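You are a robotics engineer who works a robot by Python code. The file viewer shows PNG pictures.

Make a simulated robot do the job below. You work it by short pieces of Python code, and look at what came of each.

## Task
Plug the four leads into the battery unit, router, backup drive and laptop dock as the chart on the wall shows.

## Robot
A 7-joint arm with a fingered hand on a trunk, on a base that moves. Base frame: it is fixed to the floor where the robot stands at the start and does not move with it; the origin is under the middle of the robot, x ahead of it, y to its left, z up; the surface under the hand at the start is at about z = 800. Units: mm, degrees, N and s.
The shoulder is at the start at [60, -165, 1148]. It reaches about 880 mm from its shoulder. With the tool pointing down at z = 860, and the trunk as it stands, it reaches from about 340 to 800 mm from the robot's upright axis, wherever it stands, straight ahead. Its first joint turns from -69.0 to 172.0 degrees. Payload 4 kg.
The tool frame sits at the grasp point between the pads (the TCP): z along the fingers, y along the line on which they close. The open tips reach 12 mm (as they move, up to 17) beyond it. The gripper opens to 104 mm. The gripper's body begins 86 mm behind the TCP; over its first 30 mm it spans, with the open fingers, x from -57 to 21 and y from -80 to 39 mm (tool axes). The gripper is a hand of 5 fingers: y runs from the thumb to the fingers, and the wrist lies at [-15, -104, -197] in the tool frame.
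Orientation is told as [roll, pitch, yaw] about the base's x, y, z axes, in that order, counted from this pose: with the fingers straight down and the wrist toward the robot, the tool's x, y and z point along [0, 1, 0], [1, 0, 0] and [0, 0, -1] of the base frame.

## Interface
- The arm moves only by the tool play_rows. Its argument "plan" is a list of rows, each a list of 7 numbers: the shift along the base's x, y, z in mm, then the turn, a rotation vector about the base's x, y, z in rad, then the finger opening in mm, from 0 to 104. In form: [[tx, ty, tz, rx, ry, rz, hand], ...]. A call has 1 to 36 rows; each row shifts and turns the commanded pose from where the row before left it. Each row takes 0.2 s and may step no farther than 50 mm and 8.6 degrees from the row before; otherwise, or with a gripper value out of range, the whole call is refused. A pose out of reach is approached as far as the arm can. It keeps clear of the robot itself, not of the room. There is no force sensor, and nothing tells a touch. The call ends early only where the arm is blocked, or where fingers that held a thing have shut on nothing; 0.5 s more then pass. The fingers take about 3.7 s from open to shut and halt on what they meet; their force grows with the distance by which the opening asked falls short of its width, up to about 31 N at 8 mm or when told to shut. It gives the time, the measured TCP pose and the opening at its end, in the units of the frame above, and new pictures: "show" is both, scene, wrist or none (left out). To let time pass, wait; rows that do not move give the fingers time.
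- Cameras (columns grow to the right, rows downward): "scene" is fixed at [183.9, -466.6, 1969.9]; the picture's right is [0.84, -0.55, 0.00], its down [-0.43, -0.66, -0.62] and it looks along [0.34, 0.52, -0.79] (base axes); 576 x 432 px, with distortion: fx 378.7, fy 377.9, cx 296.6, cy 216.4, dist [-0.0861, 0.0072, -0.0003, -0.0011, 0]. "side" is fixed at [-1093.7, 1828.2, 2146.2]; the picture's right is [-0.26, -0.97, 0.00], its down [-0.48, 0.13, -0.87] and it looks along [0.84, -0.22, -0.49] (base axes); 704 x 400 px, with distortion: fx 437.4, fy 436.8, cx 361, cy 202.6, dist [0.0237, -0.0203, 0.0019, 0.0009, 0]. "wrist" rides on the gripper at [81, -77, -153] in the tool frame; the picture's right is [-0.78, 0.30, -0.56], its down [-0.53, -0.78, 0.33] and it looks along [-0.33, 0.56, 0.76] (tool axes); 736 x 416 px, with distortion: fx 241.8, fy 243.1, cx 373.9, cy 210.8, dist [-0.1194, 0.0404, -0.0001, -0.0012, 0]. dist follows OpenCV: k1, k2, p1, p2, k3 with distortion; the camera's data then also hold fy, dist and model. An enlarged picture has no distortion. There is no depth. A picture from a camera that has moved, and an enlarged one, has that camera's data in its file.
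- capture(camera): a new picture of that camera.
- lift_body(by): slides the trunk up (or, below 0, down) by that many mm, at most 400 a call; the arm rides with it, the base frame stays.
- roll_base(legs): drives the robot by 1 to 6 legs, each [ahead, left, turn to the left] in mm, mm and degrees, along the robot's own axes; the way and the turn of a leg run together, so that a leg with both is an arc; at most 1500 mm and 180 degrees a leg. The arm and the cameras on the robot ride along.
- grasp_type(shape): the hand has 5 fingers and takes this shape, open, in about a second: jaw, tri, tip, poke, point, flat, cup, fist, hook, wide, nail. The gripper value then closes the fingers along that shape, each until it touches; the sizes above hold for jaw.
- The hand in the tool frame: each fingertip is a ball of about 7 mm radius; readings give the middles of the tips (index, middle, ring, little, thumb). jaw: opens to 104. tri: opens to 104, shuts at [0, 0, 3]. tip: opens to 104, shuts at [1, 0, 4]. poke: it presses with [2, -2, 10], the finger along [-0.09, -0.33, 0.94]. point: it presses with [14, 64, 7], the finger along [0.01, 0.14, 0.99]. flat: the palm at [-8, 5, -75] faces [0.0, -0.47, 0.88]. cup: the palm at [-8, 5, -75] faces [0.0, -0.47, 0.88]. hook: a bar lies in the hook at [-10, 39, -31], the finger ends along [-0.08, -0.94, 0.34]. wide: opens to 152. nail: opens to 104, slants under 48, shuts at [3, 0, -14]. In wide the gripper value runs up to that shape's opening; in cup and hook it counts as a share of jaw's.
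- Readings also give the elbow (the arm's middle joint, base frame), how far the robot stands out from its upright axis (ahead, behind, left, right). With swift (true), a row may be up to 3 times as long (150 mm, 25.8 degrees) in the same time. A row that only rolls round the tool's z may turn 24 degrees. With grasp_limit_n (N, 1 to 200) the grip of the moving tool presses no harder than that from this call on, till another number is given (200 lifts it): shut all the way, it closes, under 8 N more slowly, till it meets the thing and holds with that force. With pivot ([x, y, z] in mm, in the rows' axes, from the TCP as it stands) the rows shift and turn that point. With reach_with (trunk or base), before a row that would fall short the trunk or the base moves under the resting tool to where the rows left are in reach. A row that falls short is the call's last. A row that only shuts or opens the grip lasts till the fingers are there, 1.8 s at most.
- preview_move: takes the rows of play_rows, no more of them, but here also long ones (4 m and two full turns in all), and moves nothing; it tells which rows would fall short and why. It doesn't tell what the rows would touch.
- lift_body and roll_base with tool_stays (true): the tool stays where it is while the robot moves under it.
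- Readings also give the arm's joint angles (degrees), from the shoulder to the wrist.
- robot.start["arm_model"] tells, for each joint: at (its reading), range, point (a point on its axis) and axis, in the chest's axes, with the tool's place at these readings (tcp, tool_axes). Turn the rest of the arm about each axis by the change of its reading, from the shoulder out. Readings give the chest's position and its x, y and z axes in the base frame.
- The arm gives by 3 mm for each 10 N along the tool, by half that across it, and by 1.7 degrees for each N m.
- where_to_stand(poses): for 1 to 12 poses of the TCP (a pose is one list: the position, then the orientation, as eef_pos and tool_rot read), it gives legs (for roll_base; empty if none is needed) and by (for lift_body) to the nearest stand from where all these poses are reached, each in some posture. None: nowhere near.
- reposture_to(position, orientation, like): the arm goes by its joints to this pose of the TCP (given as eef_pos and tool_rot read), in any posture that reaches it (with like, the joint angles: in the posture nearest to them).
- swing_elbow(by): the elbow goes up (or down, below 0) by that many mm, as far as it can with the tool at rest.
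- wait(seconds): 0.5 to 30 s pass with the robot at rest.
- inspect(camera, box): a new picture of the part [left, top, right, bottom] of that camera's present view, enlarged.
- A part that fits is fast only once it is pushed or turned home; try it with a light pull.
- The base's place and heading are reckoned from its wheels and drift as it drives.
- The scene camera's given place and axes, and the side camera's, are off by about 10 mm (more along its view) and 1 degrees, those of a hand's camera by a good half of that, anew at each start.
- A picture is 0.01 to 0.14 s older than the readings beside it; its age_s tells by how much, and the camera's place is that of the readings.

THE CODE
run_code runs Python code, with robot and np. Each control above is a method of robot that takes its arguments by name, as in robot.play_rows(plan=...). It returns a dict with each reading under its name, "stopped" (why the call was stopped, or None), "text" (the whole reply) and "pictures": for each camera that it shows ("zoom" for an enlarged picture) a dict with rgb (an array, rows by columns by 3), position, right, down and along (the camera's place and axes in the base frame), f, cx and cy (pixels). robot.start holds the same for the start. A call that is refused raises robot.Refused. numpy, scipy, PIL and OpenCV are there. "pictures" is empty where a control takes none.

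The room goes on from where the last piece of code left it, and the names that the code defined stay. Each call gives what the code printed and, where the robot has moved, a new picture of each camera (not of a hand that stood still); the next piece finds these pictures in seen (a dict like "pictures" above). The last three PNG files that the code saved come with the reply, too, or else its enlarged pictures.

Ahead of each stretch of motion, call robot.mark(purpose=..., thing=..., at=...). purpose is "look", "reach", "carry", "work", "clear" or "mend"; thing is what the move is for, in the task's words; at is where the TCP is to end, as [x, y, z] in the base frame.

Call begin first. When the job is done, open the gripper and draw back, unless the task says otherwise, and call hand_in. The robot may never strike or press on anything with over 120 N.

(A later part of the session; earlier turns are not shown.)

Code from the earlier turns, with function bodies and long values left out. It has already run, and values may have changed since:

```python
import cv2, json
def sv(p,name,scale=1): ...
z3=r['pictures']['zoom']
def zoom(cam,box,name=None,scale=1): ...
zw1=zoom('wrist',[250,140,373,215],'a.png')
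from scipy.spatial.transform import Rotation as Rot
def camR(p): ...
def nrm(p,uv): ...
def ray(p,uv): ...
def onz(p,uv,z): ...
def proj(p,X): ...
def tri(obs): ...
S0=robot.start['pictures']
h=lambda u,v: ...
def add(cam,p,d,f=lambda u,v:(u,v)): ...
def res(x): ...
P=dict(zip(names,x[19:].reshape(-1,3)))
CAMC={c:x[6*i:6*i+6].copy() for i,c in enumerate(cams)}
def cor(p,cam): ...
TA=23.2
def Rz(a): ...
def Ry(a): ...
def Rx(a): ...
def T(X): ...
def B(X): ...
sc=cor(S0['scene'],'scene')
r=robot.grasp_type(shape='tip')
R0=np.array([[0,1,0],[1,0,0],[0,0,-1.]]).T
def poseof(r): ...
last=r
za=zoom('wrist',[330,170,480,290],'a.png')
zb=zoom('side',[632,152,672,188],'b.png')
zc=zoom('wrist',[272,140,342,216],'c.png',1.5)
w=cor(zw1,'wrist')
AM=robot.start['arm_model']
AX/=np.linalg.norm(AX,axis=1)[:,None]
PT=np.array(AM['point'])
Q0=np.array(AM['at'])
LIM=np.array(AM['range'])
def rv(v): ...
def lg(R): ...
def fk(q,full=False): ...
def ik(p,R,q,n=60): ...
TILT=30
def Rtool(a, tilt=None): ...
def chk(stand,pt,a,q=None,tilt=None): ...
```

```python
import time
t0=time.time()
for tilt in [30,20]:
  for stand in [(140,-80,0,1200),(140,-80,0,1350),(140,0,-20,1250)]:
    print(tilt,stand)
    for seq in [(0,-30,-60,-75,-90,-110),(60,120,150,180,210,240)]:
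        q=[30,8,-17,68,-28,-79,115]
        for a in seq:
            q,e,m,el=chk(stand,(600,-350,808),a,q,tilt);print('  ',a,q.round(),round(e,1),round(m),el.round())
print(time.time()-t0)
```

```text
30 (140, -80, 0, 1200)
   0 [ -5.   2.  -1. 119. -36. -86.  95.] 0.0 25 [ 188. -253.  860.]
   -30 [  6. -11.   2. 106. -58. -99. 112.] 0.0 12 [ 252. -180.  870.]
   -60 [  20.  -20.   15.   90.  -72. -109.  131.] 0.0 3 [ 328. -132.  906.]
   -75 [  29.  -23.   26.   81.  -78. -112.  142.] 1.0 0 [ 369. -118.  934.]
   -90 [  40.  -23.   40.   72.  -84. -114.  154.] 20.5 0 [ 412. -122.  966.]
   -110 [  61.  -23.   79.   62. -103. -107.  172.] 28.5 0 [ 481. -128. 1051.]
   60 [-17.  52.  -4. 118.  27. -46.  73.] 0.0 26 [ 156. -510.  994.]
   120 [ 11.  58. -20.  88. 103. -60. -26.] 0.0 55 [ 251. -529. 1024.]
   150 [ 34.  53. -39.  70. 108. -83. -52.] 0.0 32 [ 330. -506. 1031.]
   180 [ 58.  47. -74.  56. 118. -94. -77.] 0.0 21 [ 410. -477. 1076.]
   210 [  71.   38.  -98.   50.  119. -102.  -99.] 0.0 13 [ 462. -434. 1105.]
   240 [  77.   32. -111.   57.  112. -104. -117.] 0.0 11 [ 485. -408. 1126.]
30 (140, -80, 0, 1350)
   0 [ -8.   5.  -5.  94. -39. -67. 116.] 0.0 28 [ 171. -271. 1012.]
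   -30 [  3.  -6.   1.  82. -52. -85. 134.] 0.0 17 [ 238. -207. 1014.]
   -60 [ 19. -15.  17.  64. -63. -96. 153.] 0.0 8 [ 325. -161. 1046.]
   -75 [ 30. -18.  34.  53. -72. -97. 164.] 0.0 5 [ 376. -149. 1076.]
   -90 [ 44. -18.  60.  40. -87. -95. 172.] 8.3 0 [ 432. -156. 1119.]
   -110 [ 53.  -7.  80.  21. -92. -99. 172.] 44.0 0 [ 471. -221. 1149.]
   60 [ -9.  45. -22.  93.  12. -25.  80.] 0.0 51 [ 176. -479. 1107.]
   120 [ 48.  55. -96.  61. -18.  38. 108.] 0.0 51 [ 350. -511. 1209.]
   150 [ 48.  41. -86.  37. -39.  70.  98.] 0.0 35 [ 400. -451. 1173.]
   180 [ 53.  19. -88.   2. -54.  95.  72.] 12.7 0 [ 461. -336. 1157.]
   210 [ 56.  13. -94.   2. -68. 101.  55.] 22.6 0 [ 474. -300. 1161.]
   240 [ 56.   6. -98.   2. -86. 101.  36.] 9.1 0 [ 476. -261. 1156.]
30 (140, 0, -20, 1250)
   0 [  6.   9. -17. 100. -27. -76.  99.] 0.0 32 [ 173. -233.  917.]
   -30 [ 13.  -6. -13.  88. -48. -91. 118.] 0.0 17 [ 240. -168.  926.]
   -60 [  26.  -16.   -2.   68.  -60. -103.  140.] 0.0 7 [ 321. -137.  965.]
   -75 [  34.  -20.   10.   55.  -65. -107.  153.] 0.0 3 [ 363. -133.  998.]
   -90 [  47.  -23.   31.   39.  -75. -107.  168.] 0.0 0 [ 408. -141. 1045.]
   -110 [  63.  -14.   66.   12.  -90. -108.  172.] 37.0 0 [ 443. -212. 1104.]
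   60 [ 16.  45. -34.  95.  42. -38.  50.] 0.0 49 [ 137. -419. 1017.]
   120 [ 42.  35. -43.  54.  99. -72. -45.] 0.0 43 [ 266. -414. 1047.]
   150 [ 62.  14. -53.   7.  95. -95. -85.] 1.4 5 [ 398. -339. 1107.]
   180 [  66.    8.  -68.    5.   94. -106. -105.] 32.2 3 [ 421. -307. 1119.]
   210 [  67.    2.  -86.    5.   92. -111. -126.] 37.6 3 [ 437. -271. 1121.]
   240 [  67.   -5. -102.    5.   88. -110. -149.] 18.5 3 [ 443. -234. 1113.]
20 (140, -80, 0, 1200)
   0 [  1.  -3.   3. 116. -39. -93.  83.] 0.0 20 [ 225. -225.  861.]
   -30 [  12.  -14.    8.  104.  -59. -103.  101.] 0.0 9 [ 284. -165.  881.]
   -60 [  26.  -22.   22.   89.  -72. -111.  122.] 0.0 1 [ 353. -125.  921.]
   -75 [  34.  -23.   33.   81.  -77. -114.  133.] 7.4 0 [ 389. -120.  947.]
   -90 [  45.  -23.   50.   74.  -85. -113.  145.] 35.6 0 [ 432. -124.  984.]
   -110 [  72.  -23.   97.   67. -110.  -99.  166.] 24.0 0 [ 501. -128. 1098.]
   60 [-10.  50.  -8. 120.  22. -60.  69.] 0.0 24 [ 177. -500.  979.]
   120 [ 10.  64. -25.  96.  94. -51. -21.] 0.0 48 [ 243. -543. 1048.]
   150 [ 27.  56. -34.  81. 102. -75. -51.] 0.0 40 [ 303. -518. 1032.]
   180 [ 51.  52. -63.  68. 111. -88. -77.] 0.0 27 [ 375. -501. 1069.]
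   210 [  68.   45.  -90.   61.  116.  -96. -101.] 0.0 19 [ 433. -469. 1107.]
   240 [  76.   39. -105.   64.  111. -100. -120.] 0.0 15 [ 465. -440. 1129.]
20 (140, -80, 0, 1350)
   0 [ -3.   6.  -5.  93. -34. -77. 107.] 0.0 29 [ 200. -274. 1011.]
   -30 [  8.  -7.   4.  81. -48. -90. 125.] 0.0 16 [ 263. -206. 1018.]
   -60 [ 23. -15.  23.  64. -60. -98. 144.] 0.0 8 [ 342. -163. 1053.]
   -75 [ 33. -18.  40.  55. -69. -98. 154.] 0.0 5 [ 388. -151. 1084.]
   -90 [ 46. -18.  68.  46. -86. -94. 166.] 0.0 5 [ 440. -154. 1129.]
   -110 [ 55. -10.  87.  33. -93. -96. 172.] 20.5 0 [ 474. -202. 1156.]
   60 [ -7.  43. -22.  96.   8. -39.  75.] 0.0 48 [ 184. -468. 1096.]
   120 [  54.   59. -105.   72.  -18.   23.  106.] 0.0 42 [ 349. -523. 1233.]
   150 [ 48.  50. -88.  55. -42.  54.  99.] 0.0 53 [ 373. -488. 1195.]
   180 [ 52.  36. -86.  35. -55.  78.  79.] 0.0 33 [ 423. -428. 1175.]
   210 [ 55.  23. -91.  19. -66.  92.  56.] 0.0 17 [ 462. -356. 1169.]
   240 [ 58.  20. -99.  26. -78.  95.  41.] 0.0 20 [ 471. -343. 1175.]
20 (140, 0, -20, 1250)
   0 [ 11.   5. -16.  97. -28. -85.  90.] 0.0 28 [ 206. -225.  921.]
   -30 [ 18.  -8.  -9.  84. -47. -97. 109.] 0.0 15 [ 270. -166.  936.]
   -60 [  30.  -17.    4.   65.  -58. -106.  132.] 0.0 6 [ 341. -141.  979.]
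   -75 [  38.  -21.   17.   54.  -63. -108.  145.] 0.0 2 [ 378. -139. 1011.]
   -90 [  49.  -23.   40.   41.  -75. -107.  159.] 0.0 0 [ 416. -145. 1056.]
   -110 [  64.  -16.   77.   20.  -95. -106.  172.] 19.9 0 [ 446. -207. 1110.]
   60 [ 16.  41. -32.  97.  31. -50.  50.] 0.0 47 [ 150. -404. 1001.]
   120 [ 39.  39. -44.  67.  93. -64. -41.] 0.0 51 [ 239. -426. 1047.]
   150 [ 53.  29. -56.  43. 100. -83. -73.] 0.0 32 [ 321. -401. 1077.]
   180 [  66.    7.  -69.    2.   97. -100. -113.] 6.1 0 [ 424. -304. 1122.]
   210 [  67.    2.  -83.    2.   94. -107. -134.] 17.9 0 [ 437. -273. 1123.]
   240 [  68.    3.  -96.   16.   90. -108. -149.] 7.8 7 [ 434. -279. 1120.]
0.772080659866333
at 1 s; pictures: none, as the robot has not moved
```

```python
def plugdir(p,tip,boot,z):
    a=T(onz(p,tip,z));b=T(onz(p,boot,z));d=a-b;return b,np.degrees(np.arctan2(d[1],d[0])),np.linalg.norm(d)
w=cor(zw1,'wrist')
for n,t,b in [('A',(323,111),(414,199)),('B',(384,58),(469,143)),('y1',(333,265),(197,270)),('y2',(356,365),(218,376))]: print(n,plugdir(w,t,b,807.5))
seq=[('A',(684,-392,810),52),('lan1',(800,-323,848),0),('B',(718,-414,810),52),('dlan',(800,-515,848),0),('y1',(625,-345,810),-75),('y1h',(625,-345,880),-75),('lan2',(800,-375,848),0),('y2',(588,-356,810),-72),('klan',(800,-603,848),0)]
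out=[]
for u in [100,135]:
  for v in [-140,-80,-20,40]:
    for hd in [-10,10,25,40]:
      for z in [1200,1280]:
        q=Q0;ms=[]
        for n,pt,a in seq:
            q,e,m,el=chk((u,v,hd,z),pt,a,q);ms.append(min(m,q[3]-20)-e)
        out.append((round(min(ms),1),u,v,hd,z,np.round(ms)))
out.sort(key=lambda o:-o[0])
for o in out[:16]: print(o)
print(last['tool_rot'],last['eef_pos'])
```

```text
A (array([ 673.26, -405.74,  807.5 ]), np.float64(54.34249635810045), np.float64(48.33771117052929))
B (array([ 707.26, -428.21,  807.5 ]), np.float64(53.98171934611399), np.float64(48.14774539598093))
y1 (array([ 620.56, -327.66,  807.5 ]), np.float64(-72.91144972586272), np.float64(50.13910390573348))
y2 (array([ 581.92, -339.  ,  807.5 ]), np.float64(-73.31961448010428), np.float64(50.40430088302863))
(np.float64(23.8), 100, -20, 40, 1200, array([42., 36., 48., 49., 28., 28., 35., 24., 28.]))
(np.float64(20.5), 135, -20, 40, 1200, array([38., 32., 43., 49., 24., 24., 31., 20., 39.]))
(np.float64(20.5), 135, -20, 40, 1280, array([37., 30., 42., 47., 25., 24., 31., 21., 25.]))
(np.float64(19.2), 135, 40, 40, 1200, array([43., 39., 48., 46., 32., 33., 40., 29., 19.]))
(np.float64(17.4), 100, -80, 40, 1280, array([39., 30., 43., 48., 22., 20., 27., 17., 31.]))
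(np.float64(16.0), 100, -80, 40, 1200, array([39., 31., 42., 48., 20., 20., 27., 16., 43.]))
(np.float64(15.0), 135, 40, 25, 1200, array([47., 36., 54., 46., 18., 17., 27., 15., 23.]))
(np.float64(13.4), 135, -80, 40, 1280, array([34., 27., 38., 44., 18., 16., 23., 13., 41.]))
(np.float64(12.4), 135, -80, 40, 1200, array([34., 28., 38., 45., 16., 16., 23., 12., 52.]))
(np.float64(11.1), 100, -20, 25, 1200, array([47., 34., 53., 47., 15., 13., 23., 11., 29.]))
(np.float64(11.0), 100, -140, 40, 1280, array([39., 28., 40., 43., 17., 14., 21., 11., 43.]))
(np.float64(11.0), 100, -20, 25, 1280, array([43., 34., 53., 36., 18., 15., 25., 13., 11.]))
(np.float64(10.3), 100, -20, 40, 1280, array([42., 34., 47., 37., 29., 28., 35., 24., 10.]))
(np.float64(10.0), 135, -20, 25, 1280, array([41., 31., 48., 46., 14., 11., 23., 10., 27.]))
(np.float64(8.8), 100, -140, 40, 1200, array([34., 27., 39., 44., 14., 13., 19.,  9., 50.]))
(np.float64(8.5), 135, -20, 25, 1200, array([43., 31., 49., 48., 11., 10., 22.,  9., 40.]))
[0.1, 0.1, 0.0] [538.4, -152.7, 1094.1]
at 1 s; pictures: none, as the robot has not moved
```

```python
def ortho(p,ur,vr,z=803,s=1.0,grid=50):
    us=np.arange(ur[1],ur[0],-1/s);vs=np.arange(vr[1],vr[0],-1/s)
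    V,U=np.meshgrid(vs,us);X=np.stack([U,V,np.full_like(U,z)],-1).reshape(-1,3)@Rz(TA).T
    Xc=(X-p['position'])@camR(p);x=Xc[:,0]/Xc[:,2];y=Xc[:,1]/Xc[:,2];r2=x*x+y*y
    k=np.array(p.get('dist',np.zeros(5)));f=1+k[0]*r2+k[1]*r2*r2
    xd=x*f+2*k[2]*x*y+k[3]*(r2+2*x*x);yd=y*f+k[2]*(r2+2*y*y)+2*k[3]*x*y
    mx=(xd*p['f']+p['cx']);my=(yd*p.get('fy',p['f'])+p['cy']);mx[Xc[:,2]<1]=-9
    im=cv2.remap(p['rgb'],mx.reshape(U.shape).astype('f4'),my.reshape(U.shape).astype('f4'),cv2.INTER_CUBIC)
    if grid:
        ov=im.copy()
        for u in np.arange(np.ceil(ur[0]/grid)*grid,ur[1],grid):
            y=int(round((ur[1]-u)*s));cv2.line(ov,(0,y),(im.shape[1],y),(255,255,255),1)
        for v in np.arange(np.ceil(vr[0]/grid)*grid,vr[1],grid):
            x=int(round((vr[1]-v)*s));cv2.line(ov,(x,0),(x,im.shape[0]),(255,255,255),1)
        im=cv2.addWeighted(im,.75,ov,.25,0)
        for u in np.arange(np.ceil(ur[0]/grid)*grid,ur[1],grid): cv2.putText(im,'%d'%u,(2,int((ur[1]-u)*s)-2),0,.4,(0,255,0),1)
        for v in np.arange(np.ceil(vr[0]/grid)*grid,vr[1],grid): cv2.putText(im,'%d'%v,(int((vr[1]-v)*s)+2,12),0,.4,(0,255,0),1)
    return im
sv(ortho(cor(seen['scene'],'scene'),(380,980),(-760,900),s=.85,grid=100),'a.png')
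sv(ortho(cor(seen['wrist'],'wrist'),(380,900),(-760,100),s=1.4),'b.png')
zoom('side',[580,300,704,400],'c.png')
```

```text
at 1 s; pictures: a.png, b.png, c.png
```

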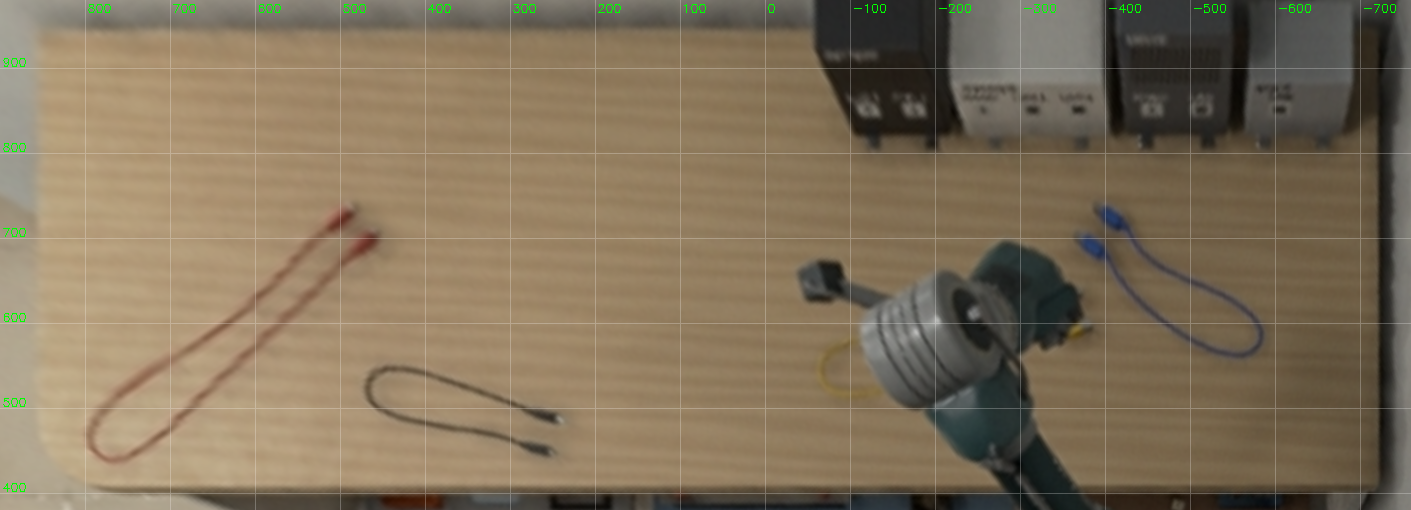

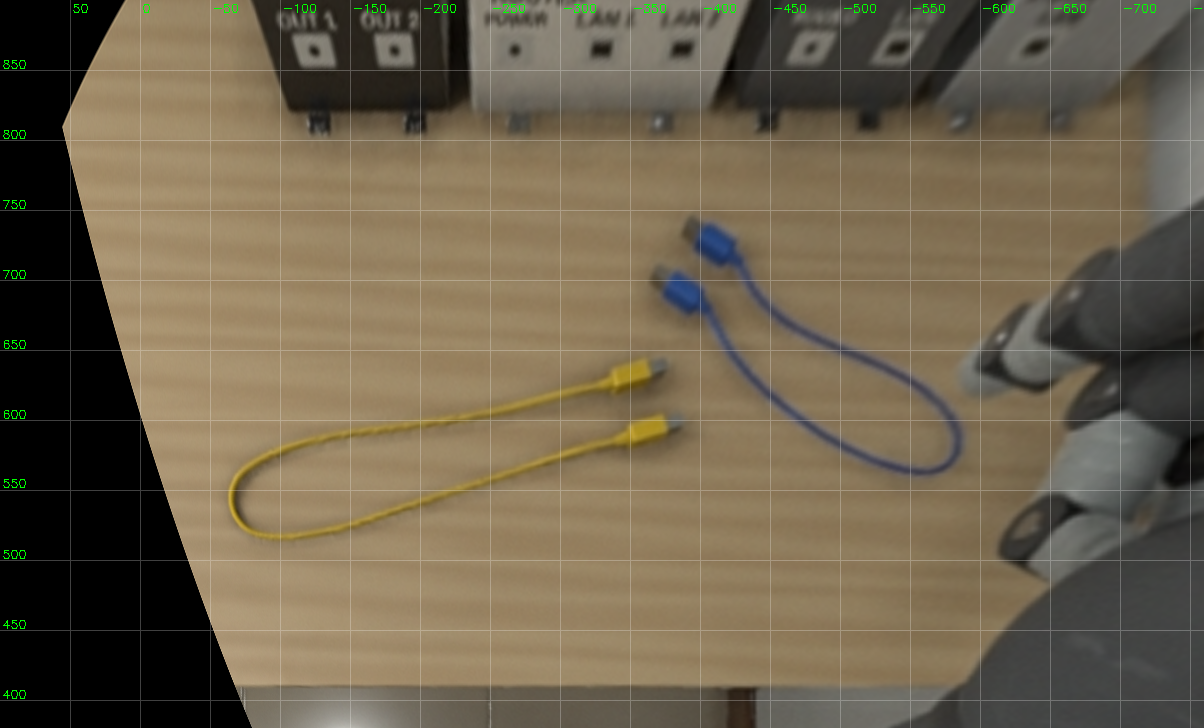

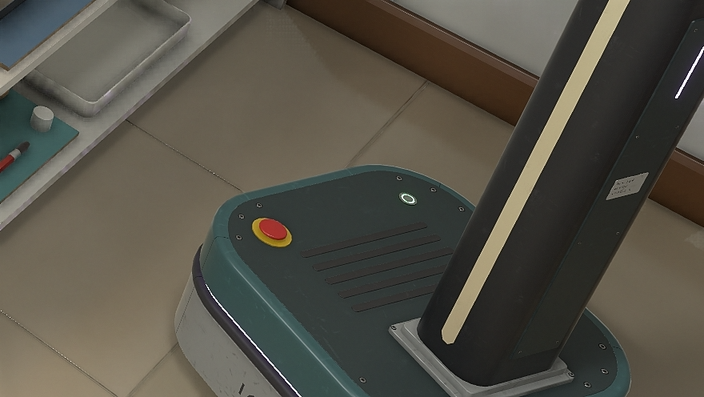

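```python
from scipy.interpolate import CubicSpline, PchipInterpolator
ST=dict(p=T(last['eef_pos']),a=90-TA,tilt=0.,roll=0.,gap=104.)
def Rt(a,tilt,roll=0): return Rz(TA+a)@Rx(roll)@Ry(-tilt)@np.diag([1,-1,-1.])
def mkrows(wps,step=36,ang=6.5,nmin=1,ease=True):
    cur=np.r_[ST['p'],ST['a'],ST['tilt'],ST['roll'],ST['gap']];K=[cur]
    for w in wps:
        k=K[-1].copy()
        if 'p' in w:k[:3]=w['p']
        for i,n in enumerate(['a','tilt','roll','gap']):
            if n in w:k[3+i]=w[n]
        K.append(k)
    K=np.array(K);cost=lambda D:np.maximum(np.linalg.norm(D[:,:3],axis=1)/step,np.linalg.norm(D[:,3:6],axis=1)/ang)+1e-6
    s=np.r_[0,np.cumsum(cost(np.diff(K,axis=0)))];f=PchipInterpolator(s,K)
    ss=np.linspace(0,s[-1],400);L=np.r_[0,np.cumsum(cost(np.diff(f(ss),axis=0)))]
    n=max(nmin,1)
    while True:
        wt=np.ones(n)
        if ease and n>=3: wt[0]=.5;wt[-1]=.35
        if ease and n>=6: wt[1]=.85;wt[-2]=.7
        if wt.sum()>=L[-1]:break
        n+=1
    Q=f(np.interp(np.r_[0,np.cumsum(wt)]/wt.sum()*L[-1],L,ss));rows=[]
    for a,b in zip(Q[:-1],Q[1:]):
        rows.append([float(v) for v in np.r_[B(b[:3]-a[:3]),lg(Rt(*b[3:6])@Rt(*a[3:6]).T),np.clip(b[6],0,104)]])
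    return rows,K[-1]
def show(r):
    p,R=poseof(r);Rc=Rt(ST['a'],ST['tilt'],ST['roll'])
    print('t',r['t'],'stop',r['stopped'],'| tcpT',T(p),'err',T(p)-ST['p'],'rerr',np.degrees(T(lg(R@Rc.T))),'gap',r['finger_gap'],'\n  q',r['joint angles'],'elbow',T(r['elbow']).round(),'chest z',r['chest position'][2],'tips',r['fingertips'][0],r['fingertips'][4])
def go(*wps,limit=None,**kw):
    global last
    rows,k=mkrows(wps,**kw)
    r=robot.play_rows(plan=rows,**({} if limit is None else {'grasp_limit_n':limit}))
    ST.update(p=k[:3].copy(),a=k[3],tilt=k[4],roll=k[5],gap=k[6]);last=r;show(r)
    if r['stopped'] or 'short' in r['text']: print(r['text'])
    return r
def pv(*wps,**kw):
    rows,k=mkrows(wps,**kw);r=robot.preview_move(plan=rows);print(len(rows),'rows:',r['text']);return r
def mark(pu,th,p): robot.mark(purpose=pu,thing=th,at=[round(float(v),1) for v in B(p)])
w1=dict(p=(650,-392,950),a=54,tilt=30,gap=40)
pv(w1)
mark('reach','blue lead plug',(684,-391,811))
r=go(w1);print(r['text'])
```

```text
9 rows: every row is in reach
fingertips at the last pose, as now bent (base frame): [[807.0, -114.0, 948.0], [740.0, -130.0, 982.0], [732.0, -147.0, 981.0], [729.0, -160.0, 980.0], [693.0, -89.0, 948.0]]
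t 3.2 stop None | tcpT [ 649.41 -392.46  949.  ] err [-0.59 -0.46 -1.  ] rerr [ 0.26  0.18 -0.1 ] gap 41.5 
  q [59.4, 23.9, -34.9, 70.3, 44.5, -67.2, 46.0] elbow [ 198. -399. 1003.] chest z 1147.6 tips [0.1, 25.6, 3.8] [0.0, -28.2, 3.0]
t: 3.2
eef_pos: [751.5, -104.9, 949.0]
tool_rot: [30.1, 0.3, -12.9]
finger_gap: 41.5
shape: tip
fingertips: [[0.1, 25.6, 3.8], [-8.9, -3.9, -46.6], [-24.5, -7.0, -54.2], [-36.2, -8.5, -61.2], [0.0, -28.2, 3.0]]
joint angles: [59.4, 23.9, -34.9, 70.3, 44.5, -67.2, 46.0]
elbow: [339.5, -289.1, 1002.9]
joints allow a turn about the tool's z of: [80.0, -70.0]
trunk travel left (down, up): [-643.0, 267.0]
robot x, y, heading: [-2.0, 0.6, 0.1]
stands out: [799.0, 240.0, 240.0, 372.0]
chest position: [3.2, -1.7, 1147.6]
chest axes: [[1.0, 0.0, -0.0034], [0.0, 1.0, 0.0022], [0.0034, -0.0022, 1.0]]
at 3 s; pictures: scene, wrist, side
```

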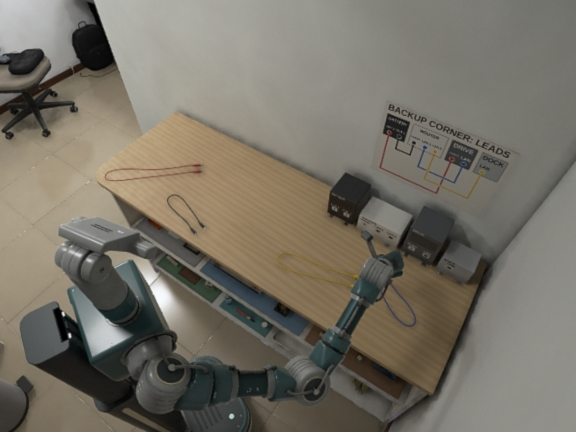

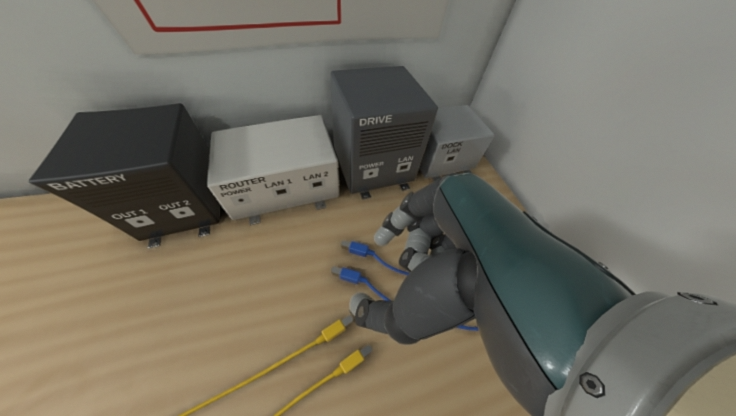

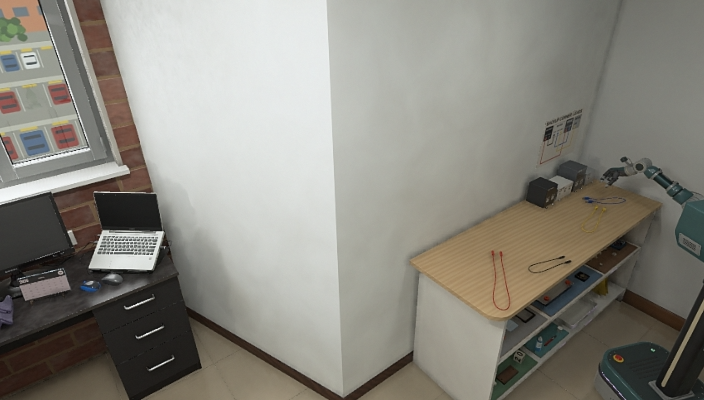

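```python
from scipy import ndimage as ndi
SOCK=['out1','out2','rpow','lan1','lan2','dpow','dlan','klan']
SK={k:T(P[k]) for k in SOCK}
w0=S0['wrist'];HE=np.r_[camR(w0).T@CAMC['wrist'][:3],camR(w0).T@CAMC['wrist'][3:]]
def wc(p,he=None):
    he=HE if he is None else he
    q=dict(p);R=camR(p);q['position']=p['position']+R@he[:3];q['right'],q['down'],q['along']=(R@rv(np.radians(he[3:]))).T;return q
def zat(cam,uv,name=None,k=6,scale=1):
    W,H={'wrist':(736,416),'scene':(576,432),'side':(704,400)}[cam];w=W/k;h_=H/k
    l=np.clip(uv[0]-w/2,0,W-w-1);t=np.clip(uv[1]-h_/2,0,H-h_-1)
    return zoom(cam,[l,t,l+w,t+h_],name,scale)
def rect(p,c,half=20,s=8):
    g=(np.arange(2*half*s)-(half*s-.5))/s;V,Z=np.meshgrid(-g,-g)
    X=np.stack([np.full_like(V,c[0]),c[1]+V,c[2]+Z],-1).reshape(-1,3)@Rz(TA).T
    Xc=(X-p['position'])@camR(p);mx=Xc[:,0]/Xc[:,2]*p['f']+p['cx'];my=Xc[:,1]/Xc[:,2]*p['f']+p['cy']
    return cv2.remap(p['rgb'],mx.reshape(V.shape).astype('f4'),my.reshape(V.shape).astype('f4'),cv2.INTER_CUBIC,borderValue=(255,0,255)),V,Z
def findsock(z,pc,k,c):
    im,V,Z=rect(pc,c);g=cv2.GaussianBlur(im.astype('f4').mean(2),(0,0),1.5)
    lan='lan' in k
    gg=(np.arange(177)-88)/8;a,b=np.meshgrid(gg,gg[16:-16])
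    tp=(1-((abs(a)<6.8)&(abs(b)<5.2) if lan else (a*a+b*b<3.6**2))).astype('f4')
    m=cv2.matchTemplate(g,tp,cv2.TM_CCOEFF_NORMED);_,mv,_,ml=cv2.minMaxLoc(m);x,y=ml[0]+88,ml[1]+72
    sub=g[ml[1]:ml[1]+tp.shape[0],ml[0]:ml[0]+tp.shape[1]];lo=np.median(sub[tp==0]);hi=np.median(sub[tp==1])
    lab,n=ndi.label(g<lo+(hi-lo)*(.3 if lan else .5))
    if lab[y,x]==0 or mv<.6: return None,im,mv,None
    M=ndi.binary_fill_holes(lab==lab[y,x]);X=np.array([c[0],c[1]+V[M].mean(),c[2]+Z[M].mean()])
    kk=12**.5 if lan else 4;sz=np.array([V[M].std()*kk,Z[M].std()*kk])
    im=im.copy();im[M^ndi.binary_erosion(M)]=(255,0,0)
    return proj(pc,B(X))[0],im,mv,(X,sz)
VIEWS=[];STAND=0
def look(ks=SOCK,name='s.png',off=np.zeros(3)):
    p=robot.capture(camera='wrist')['pictures']['wrist'];ims=[];ob={}
    for k in ks:
        c=SK[k]+off;uv=proj(wc(p),B(c))[0]
        if not(8<uv[0]<728 and 8<uv[1]<408): continue
        z=zat('wrist',uv);u2,im,mv,inf=findsock(z,wc(z),k,c);ims.append(im)
        if u2 is not None: ob[k]=nrm(z,u2)[0];print(k,round(mv,2),'d',inf[0]-c,'size',inf[1])
        else: print(k,'not found',round(mv,2))
    while len(ims)%4: ims.append(ims[0]*0)
    if name: sv(np.vstack([np.hstack(ims[i:i+4]) for i in range(0,len(ims),4)]),name)
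    return dict(pos=p['position'],R=camR(p),ob=ob,stand=STAND)
v0=dict(pos=z3['position'],R=camR(z3),ob={},stand=0)
for k in SOCK:
    u2,im,mv,inf=findsock(z3,wc(z3),k,SK[k]);print(k,u2,mv,inf)
    if u2 is not None:v0['ob'][k]=nrm(z3,u2)[0]
VIEWS.append(v0)
v1=look();VIEWS.append(v1)
zb1=zat('wrist',(355,262),'a.png',scale=1.5); zy1=zat('wrist',(345,342),'b.png',scale=1.5)
```

```text
out1 [125.87 145.03] 0.9454172849655151 (array([ 818.55, -137.22,  845.6 ]), array([6.89, 6.67]))
out2 [206.2  179.34] 0.9428784251213074 (array([ 818.76, -188.96,  845.53]), array([6.9 , 6.62]))
rpow [309.55 223.52] 0.9414699673652649 (array([ 818.77, -266.71,  845.68]), array([6.9 , 6.65]))
lan1 [373.48 250.86] 0.9288806915283203 (array([ 819.22, -322.64,  845.37]), array([12.52,  8.26]))
lan2 [426.61 273.56] 0.9255105257034302 (array([ 818.89, -374.5 ,  845.8 ]), array([12.41,  8.23]))
dpow [500.99 305.35] 0.9283393621444702 (array([ 819.68, -457.78,  845.24]), array([6.88, 6.8 ]))
dlan [545.2  324.25] 0.9211777448654175 (array([ 819.31, -513.64,  845.7 ]), array([12.29,  8.2 ]))
klan [607.29 350.78] 0.9167924523353577 (array([ 819.12, -602.59,  846.08]), array([12.13,  8.24]))
out1 0.95 d [0.   1.16 2.51] size [6.72 6.66]
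out2 0.95 d [0.   1.95 2.39] size [6.7 6.7]
rpow 0.95 d [0.   2.44 2.03] size [6.7  6.66]
lan1 0.94 d [0.   2.94 1.32] size [12.86  8.86]
lan2 0.94 d [0.   3.25 1.56] size [12.74  8.87]
dpow 0.96 d [0.   3.33 1.11] size [6.76 6.69]
dlan 0.94 d [0.   3.97 1.06] size [12.78  8.86]
klan 0.94 d [0.   3.63 0.85] size [12.75  8.79]
at 3 s; pictures: s.png, a.png, b.png
```

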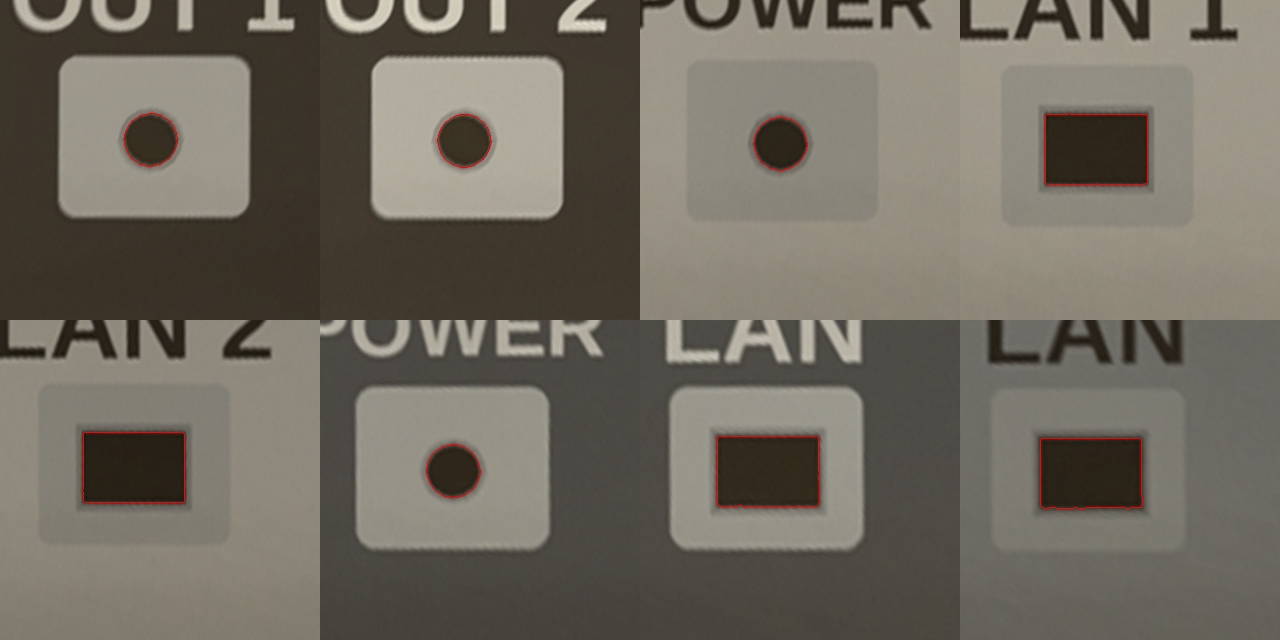

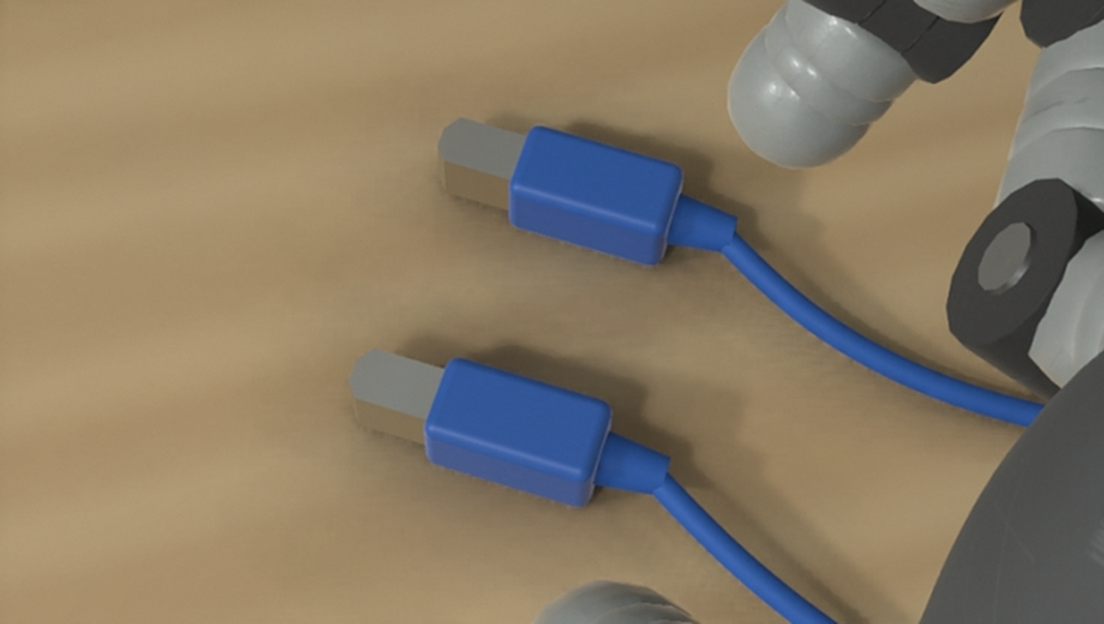

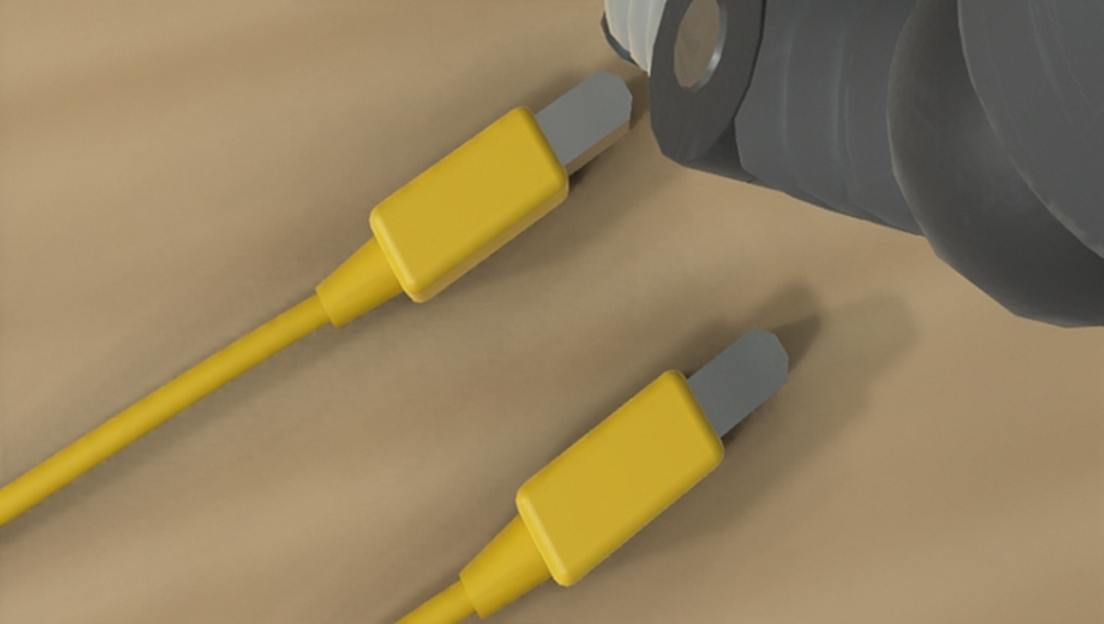

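```python
def leg_to(u,v,hd):
    x,y,h0=last['robot x, y, heading'];d=(B([u,v,0])-[x,y,0])@Rz(h0);th=np.radians(TA+hd-h0)
    if abs(th)>1e-3:
        a,b=np.sin(th)/th,(1-np.cos(th))/th;d=np.linalg.solve([[a,-b],[b,a]],d[:2])
    return [float(d[0]),float(d[1]),float(np.degrees(th))]
q=last['joint angles']
for f in [.25,.5,.75,1]:
    q,e,m,el=chk((90*f,-30*f,-TA+63.2*f,1147),ST['p'],54,q);print(q.round(),round(e,1),round(m),el.round())
for n,pt,a in seq:
    q,e,m,el=chk((90,-30,40,1147),pt,a,q);print(n,q.round(),round(e,1),round(m),el.round())
L=leg_to(90,-30,40);print(L)
mark('reach','blue lead plug',(684,-391,811))
r=robot.roll_base(legs=[L],tool_stays=True);last=r;print(r['text']);show(r)
```

```text
[ 46.  50. -28.  87.  51. -66.  55.] 0.0 49 [ 200. -451. 1005.]
[  1.  94. -10. 100.  68. -39.  78.] 0.0 44 [ 194. -500. 1166.]
[ 36. 121. -69. 109.  67. -16.  93.] 0.0 26 [ 229. -458. 1281.]
[ 46. 140. -94. 112.  65.  -5.  96.] 0.0 7 [ 252. -413. 1316.]
A [  83.  127. -120.  100.   35.  -16.  108.] 0.0 20 [ 275. -456. 1159.]
lan1 [ 72.  95. -98.  94.  42. -76. 156.] 0.0 16 [ 450. -384. 1148.]
B [  77.  120. -118.   91.   39.  -10.  110.] 0.0 27 [ 317. -448. 1174.]
dlan [  74.  104. -106.   73.   49.  -50.  138.] 0.0 34 [ 405. -414. 1160.]
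y1 [  65.   91.  -96.   92.   84. -105.  172.] 73.5 0 [ 464. -373. 1142.]
y1h [  54.   97.  -75.   96.   85. -115.  172.] 71.4 0 [ 446. -387. 1164.]
lan2 [ 64.  99. -93.  90.  44. -69. 153.] 0.0 19 [ 434. -396. 1161.]
y2 [  61.   97.  -95.  101.   82. -102.  172.] 76.5 0 [ 440. -392. 1158.]
klan [ 47. 100. -97.  54.  71. -31. 126.] 0.0 46 [ 432. -397. 1174.]
[90.50736454609303, -46.78864663092863, 63.10000000000001]
t: 7.2
eef_pos: [750.7, -100.2, 947.8]
tool_rot: [30.2, 0.2, -12.4]
finger_gap: 40.7
shape: tip
fingertips: [[-0.3, 27.8, 3.9], [-8.9, -3.9, -46.6], [-24.5, -7.0, -54.2], [-37.1, -7.4, -61.9], [-0.8, -28.4, 4.1]]
joint angles: [27.0, 63.0, -12.4, 98.3, 53.1, -65.2, 63.0]
elbow: [377.9, -364.8, 1016.1]
trunk travel left (down, up): [-643.0, 267.0]
robot x, y, heading: [38.5, -10.6, 25.8]
stands out: [639.0, 240.0, 240.0, 542.0]
chest position: [42.0, -13.8, 1148.3]
chest axes: [[0.9006, 0.4347, -0.0017], [-0.4347, 0.9006, 0.0035], [0.003, -0.0024, 1.0]]
cut short: leg 1
t 7.2 stop None | tcpT [ 650.52 -387.83  947.8 ] err [ 0.52  4.17 -2.2 ] rerr [0.28 0.05 0.4 ] gap 40.7 
  q [27.0, 63.0, -12.4, 98.3, 53.1, -65.2, 63.0] elbow [ 204. -484. 1016.] chest z 1148.3 tips [-0.3, 27.8, 3.9] [-0.8, -28.4, 4.1]
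at 7 s; pictures: scene, wrist, side
```

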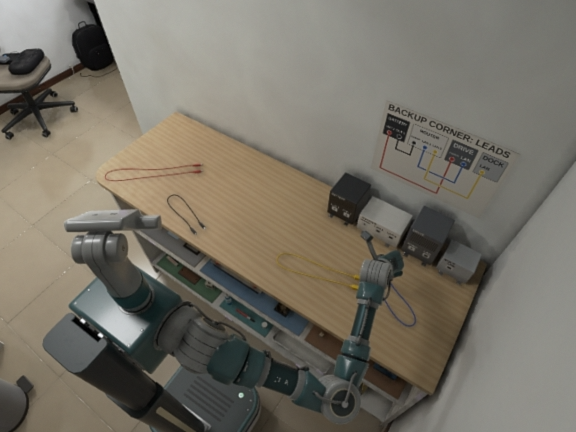

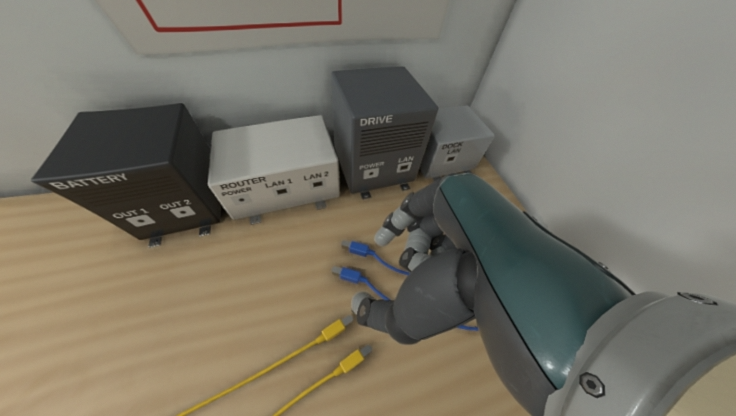

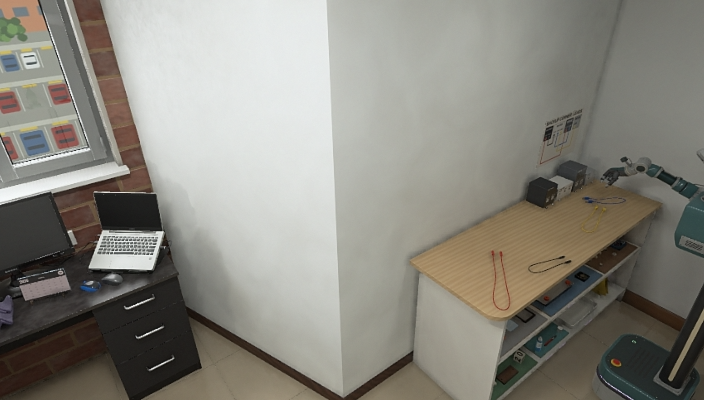

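```python
def sync():
    p,R=poseof(last);M=Rz(-TA)@R@np.diag([1,-1,-1.]);a,ro,ti=Rot.from_matrix(M).as_euler('ZXY',degrees=True)
    ST.update(p=T(p),a=a,roll=ro,tilt=-ti)
sync();print(ST)
def pvl(*wps):
    sv_=dict(ST);rows=[]
    for w in wps:
        rr,k=mkrows([w],step=400,ang=60,ease=False);rows+=rr;ST.update(p=k[:3].copy(),a=k[3],tilt=k[4],roll=k[5],gap=k[6])
    ST.update(sv_);r=robot.preview_move(plan=rows);print(len(rows),r['text']);return r
r=pvl(dict(p=(684,-392,811),a=54),dict(p=(800,-323,848),a=0),dict(p=(718,-414,811),a=54),dict(p=(800,-515,848),a=0))
print(r.keys())
STAND=1
v2=look();VIEWS.append(v2)
for st in [(110,-25,3,1147),(110,-25,15,1147),(110,-25,25,1147),(110,-25,35,1147)]:
  print(st);q=[10,40,0,98,30,-60,63]
  for n,pt,a in seq:
    q,e,m,el=chk(st,pt,a,q);print(' ',n,q.round(),round(e,1),round(m),el.round())
```

```text
{'p': array([ 650.52, -387.83,  947.8 ]), 'a': np.float64(54.4), 'tilt': np.float64(30.200000000000003), 'roll': np.float64(0.200000000000013), 'gap': np.float64(40.0)}
4 every row is in reach
fingertips at the last pose, as now bent (base frame): [[950.0, -182.0, 846.0], [907.0, -167.0, 885.0], [889.0, -172.0, 884.0], [876.0, -176.0, 884.0], [927.0, -132.0, 846.0]]
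dict_keys(['stopped', 'text', 'every row is in reach', 'fingertips at the last pose, as now bent (base frame)', 'pictures'])
out1 0.95 d [0.   6.41 3.74] size [6.74 6.64]
out2 0.95 d [0.   7.12 4.15] size [6.7  6.62]
rpow 0.95 d [0.   7.65 4.73] size [6.68 6.61]
lan1 0.93 d [0.   8.7  4.74] size [12.63  8.76]
lan2 0.9 d [0.   9.57 5.38] size [12.61  8.74]
dpow not found 0.5
dlan not found 0.33
klan not found 0.33
(110, -25, 3, 1147)
  A [  2.  48.   4.  99.  40. -56.  57.] 0.0 45 [ 217. -438.  924.]
  lan1 [ 36.   7.   1.  80. -31. -87.  92.] 0.0 28 [ 393. -218.  887.]
  B [ 12.  36.  13.  89.  36. -63.  40.] 0.0 52 [ 264. -382.  885.]
  dlan [ 40.  24.  12.  65. -18. -73.  82.] 0.0 42 [ 396. -313.  923.]
  y1 [  46.  -20.   43.   74.  -89. -106.  135.] 0.0 3 [413. -68. 932.]
  y1h [  51.  -22.   43.   80.  -96. -109.  127.] 0.0 1 [428. -57. 958.]
  lan2 [ 38.   3.  16.  78. -38. -79.  81.] 0.0 26 [ 401. -195.  892.]
  y2 [  37.  -20.   36.   86.  -85. -107.  127.] 0.0 3 [378. -69. 899.]
  klan [ 53.  20.  40.  49. -35. -57.  63.] 0.0 43 [ 442. -297.  969.]
(110, -25, 15, 1147)
  A [-18.  45.  30. 102.  42. -56.  54.] 0.0 42 [ 217. -422.  921.]
  lan1 [ 30.  12.  17.  88. -33. -87.  86.] 0.0 28 [ 402. -192.  869.]
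  B [ -1.  35.  35.  93.  37. -65.  35.] 0.0 50 [ 272. -360.  875.]
  dlan [ 30.  30.  29.  72. -17. -74.  77.] 0.0 41 [ 408. -297.  905.]
  y1 [ 50. -16.  61.  83. -97. -97. 130.] 0.0 7 [438. -23. 943.]
  y1h [  56.  -17.   60.   88. -103. -100.  122.] 0.0 6 [455. -12. 972.]
  lan2 [ 38.   1.  40.  86. -44. -73.  69.] 0.0 24 [ 427. -131.  890.]
  y2 [ 41. -17.  54.  94. -90. -99. 122.] 0.0 6 [404. -27. 907.]
  klan [ 49.  26.  58.  57. -37. -56.  52.] 0.0 49 [ 474. -266.  960.]
(110, -25, 25, 1147)
  A [-22.  32.  50. 104.  42. -63.  41.] 0.0 40 [ 229. -364.  884.]
  lan1 [ 27.  11.  35.  93. -37. -84.  78.] 0.0 31 [ 415. -145.  861.]
  B [ -6.  29.  54.  95.  37. -70.  27.] 0.0 45 [ 291. -320.  860.]
  dlan [ 24.  32.  47.  76. -19. -73.  70.] 0.0 42 [ 426. -268.  896.]
  y1 [  56.  -11.   77.   88. -102.  -89.  127.] 0.0 12 [466.  12. 962.]
  y1h [  62.  -12.   74.   93. -109.  -90.  120.] 0.0 11 [482.  23. 996.]
  lan2 [ 49.  -1.  67.  90. -54. -61.  52.] 0.0 22 [474. -46. 932.]
  y2 [ 49. -14.  73.  98. -96. -88. 119.] 0.0 9 [437.  16. 932.]
  klan [ 48.  32.  75.  60. -39. -54.  43.] 0.0 55 [ 505. -239.  968.]
(110, -25, 35, 1147)
  A [-23.  24.  68. 103.  43. -67.  31.] 0.0 41 [ 248. -316.  865.]
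  lan1 [ 26.  12.  51.  97. -38. -81.  71.] 0.0 34 [ 429. -108.  858.]
  B [-11.  26.  71.  94.  38. -72.  21.] 0.0 43 [ 308. -291.  855.]
  dlan [ 16.  35.  63.  77. -17. -72.  66.] 0.0 43 [ 438. -250.  892.]
  y1 [  58.   -2.   87.   92. -103.  -84.  124.] 0.0 21 [491.  35. 968.]
  y1h [  65.   -2.   84.   97. -110.  -85.  117.] 0.0 21 [ 508.   46. 1006.]
  lan2 [ 57.   6.  84.  93. -55. -54.  40.] 0.0 29 [513.  -6. 968.]
  y2 [  57.   -6.   89.  102. -101.  -78.  116.] 0.0 17 [475.  49. 962.]
  klan [ 45.  41.  89.  60. -40. -53.  36.] 0.0 58 [ 528. -223.  978.]
at 7 s; pictures: scene, wrist, side, s.png
```

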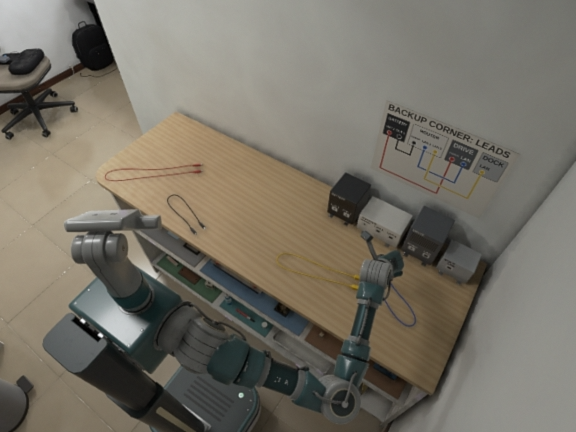

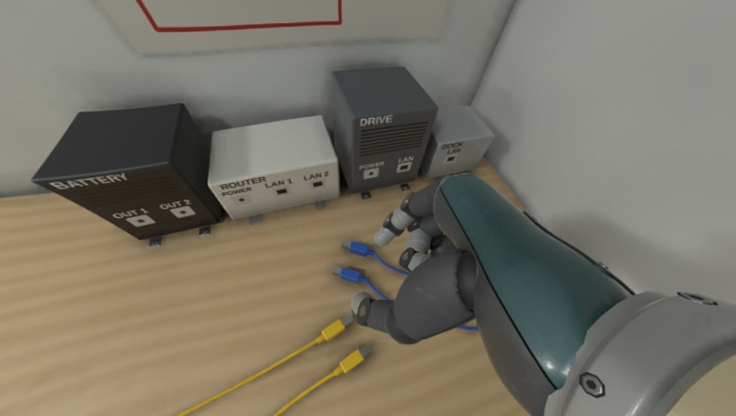

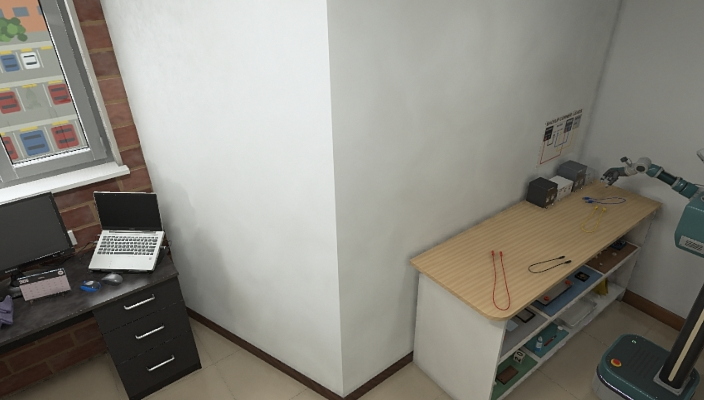

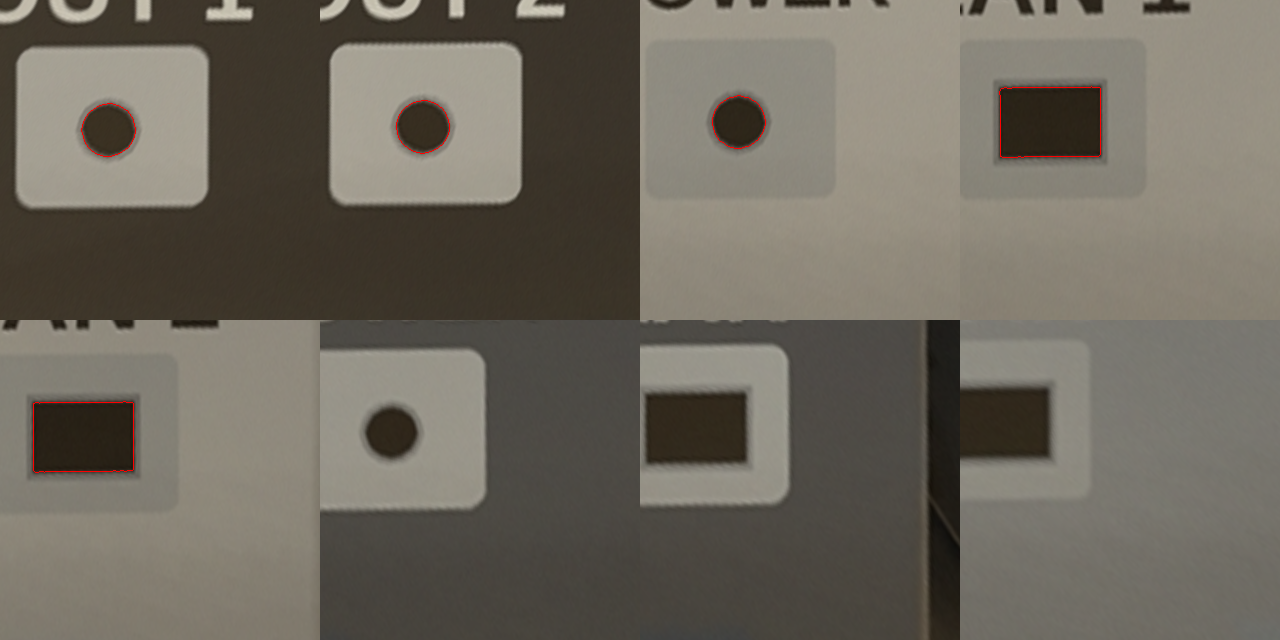

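```python
def curstand():
    x,y,h0=last['robot x, y, heading'];t=T([x,y,0]);return (t[0],t[1],h0-TA,last['chest position'][2])
def emu(st,wps):
    c=curstand();out=[]
    for w in wps:
        w=dict(w);p=np.array(w['p'],float)-[st[0],st[1],st[3]]
        w['p']=Rz(c[2]-st[2])@p+[c[0],c[1],c[3]];w['a']=w['a']+c[2]-st[2];out.append(w)
    sv_=dict(ST);rows=[];idx=[]
    for i,w in enumerate(out):
        rr,k=mkrows([w],step=900,ang=100,ease=False);rows+=rr;idx+=[i]*len(rr);ST.update(p=k[:3].copy(),a=k[3],tilt=k[4],roll=k[5],gap=k[6])
    ST.update(sv_);r=robot.preview_move(plan=rows);print(st,len(rows),r['text'].split('fingertips at')[0][:420])
W=[dict(p=pt,a=a) for n,pt,a in seq]
for st in [curstand(),(110,-25,3,1147),(110,-25,15,1147),(110,-25,25,1147),(110,30,15,1147),(110,-25,15,1230),(110,30,15,1230),(110,-25,30,1230)]: emu(st,W)
```

```text
(np.float64(31.21092631966244), np.float64(-24.909598115357102), 2.6000000000000014, 1148.3) 9 would fall short: row 9 (row 9: the arm is stretched; short by 24.0 mm and 5.0 degrees; no clear posture reaches the last pose from here; it does with the base 100.0 mm ahead and 0.0 to the left; with reach_with the robot looks for a place from which the rows are in reach)

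(110, -25, 3, 1147) 9 every row is in reach

(110, -25, 15, 1147) 9 every row is in reach

(110, -25, 25, 1147) 9 every row is in reach

(110, 30, 15, 1147) 9 every row is in reach

(110, -25, 15, 1230) 9 every row is in reach

(110, 30, 15, 1230) 9 every row is in reach

(110, -25, 30, 1230) 9 every row is in reach
at 7 s; pictures: scene, wrist, side
```

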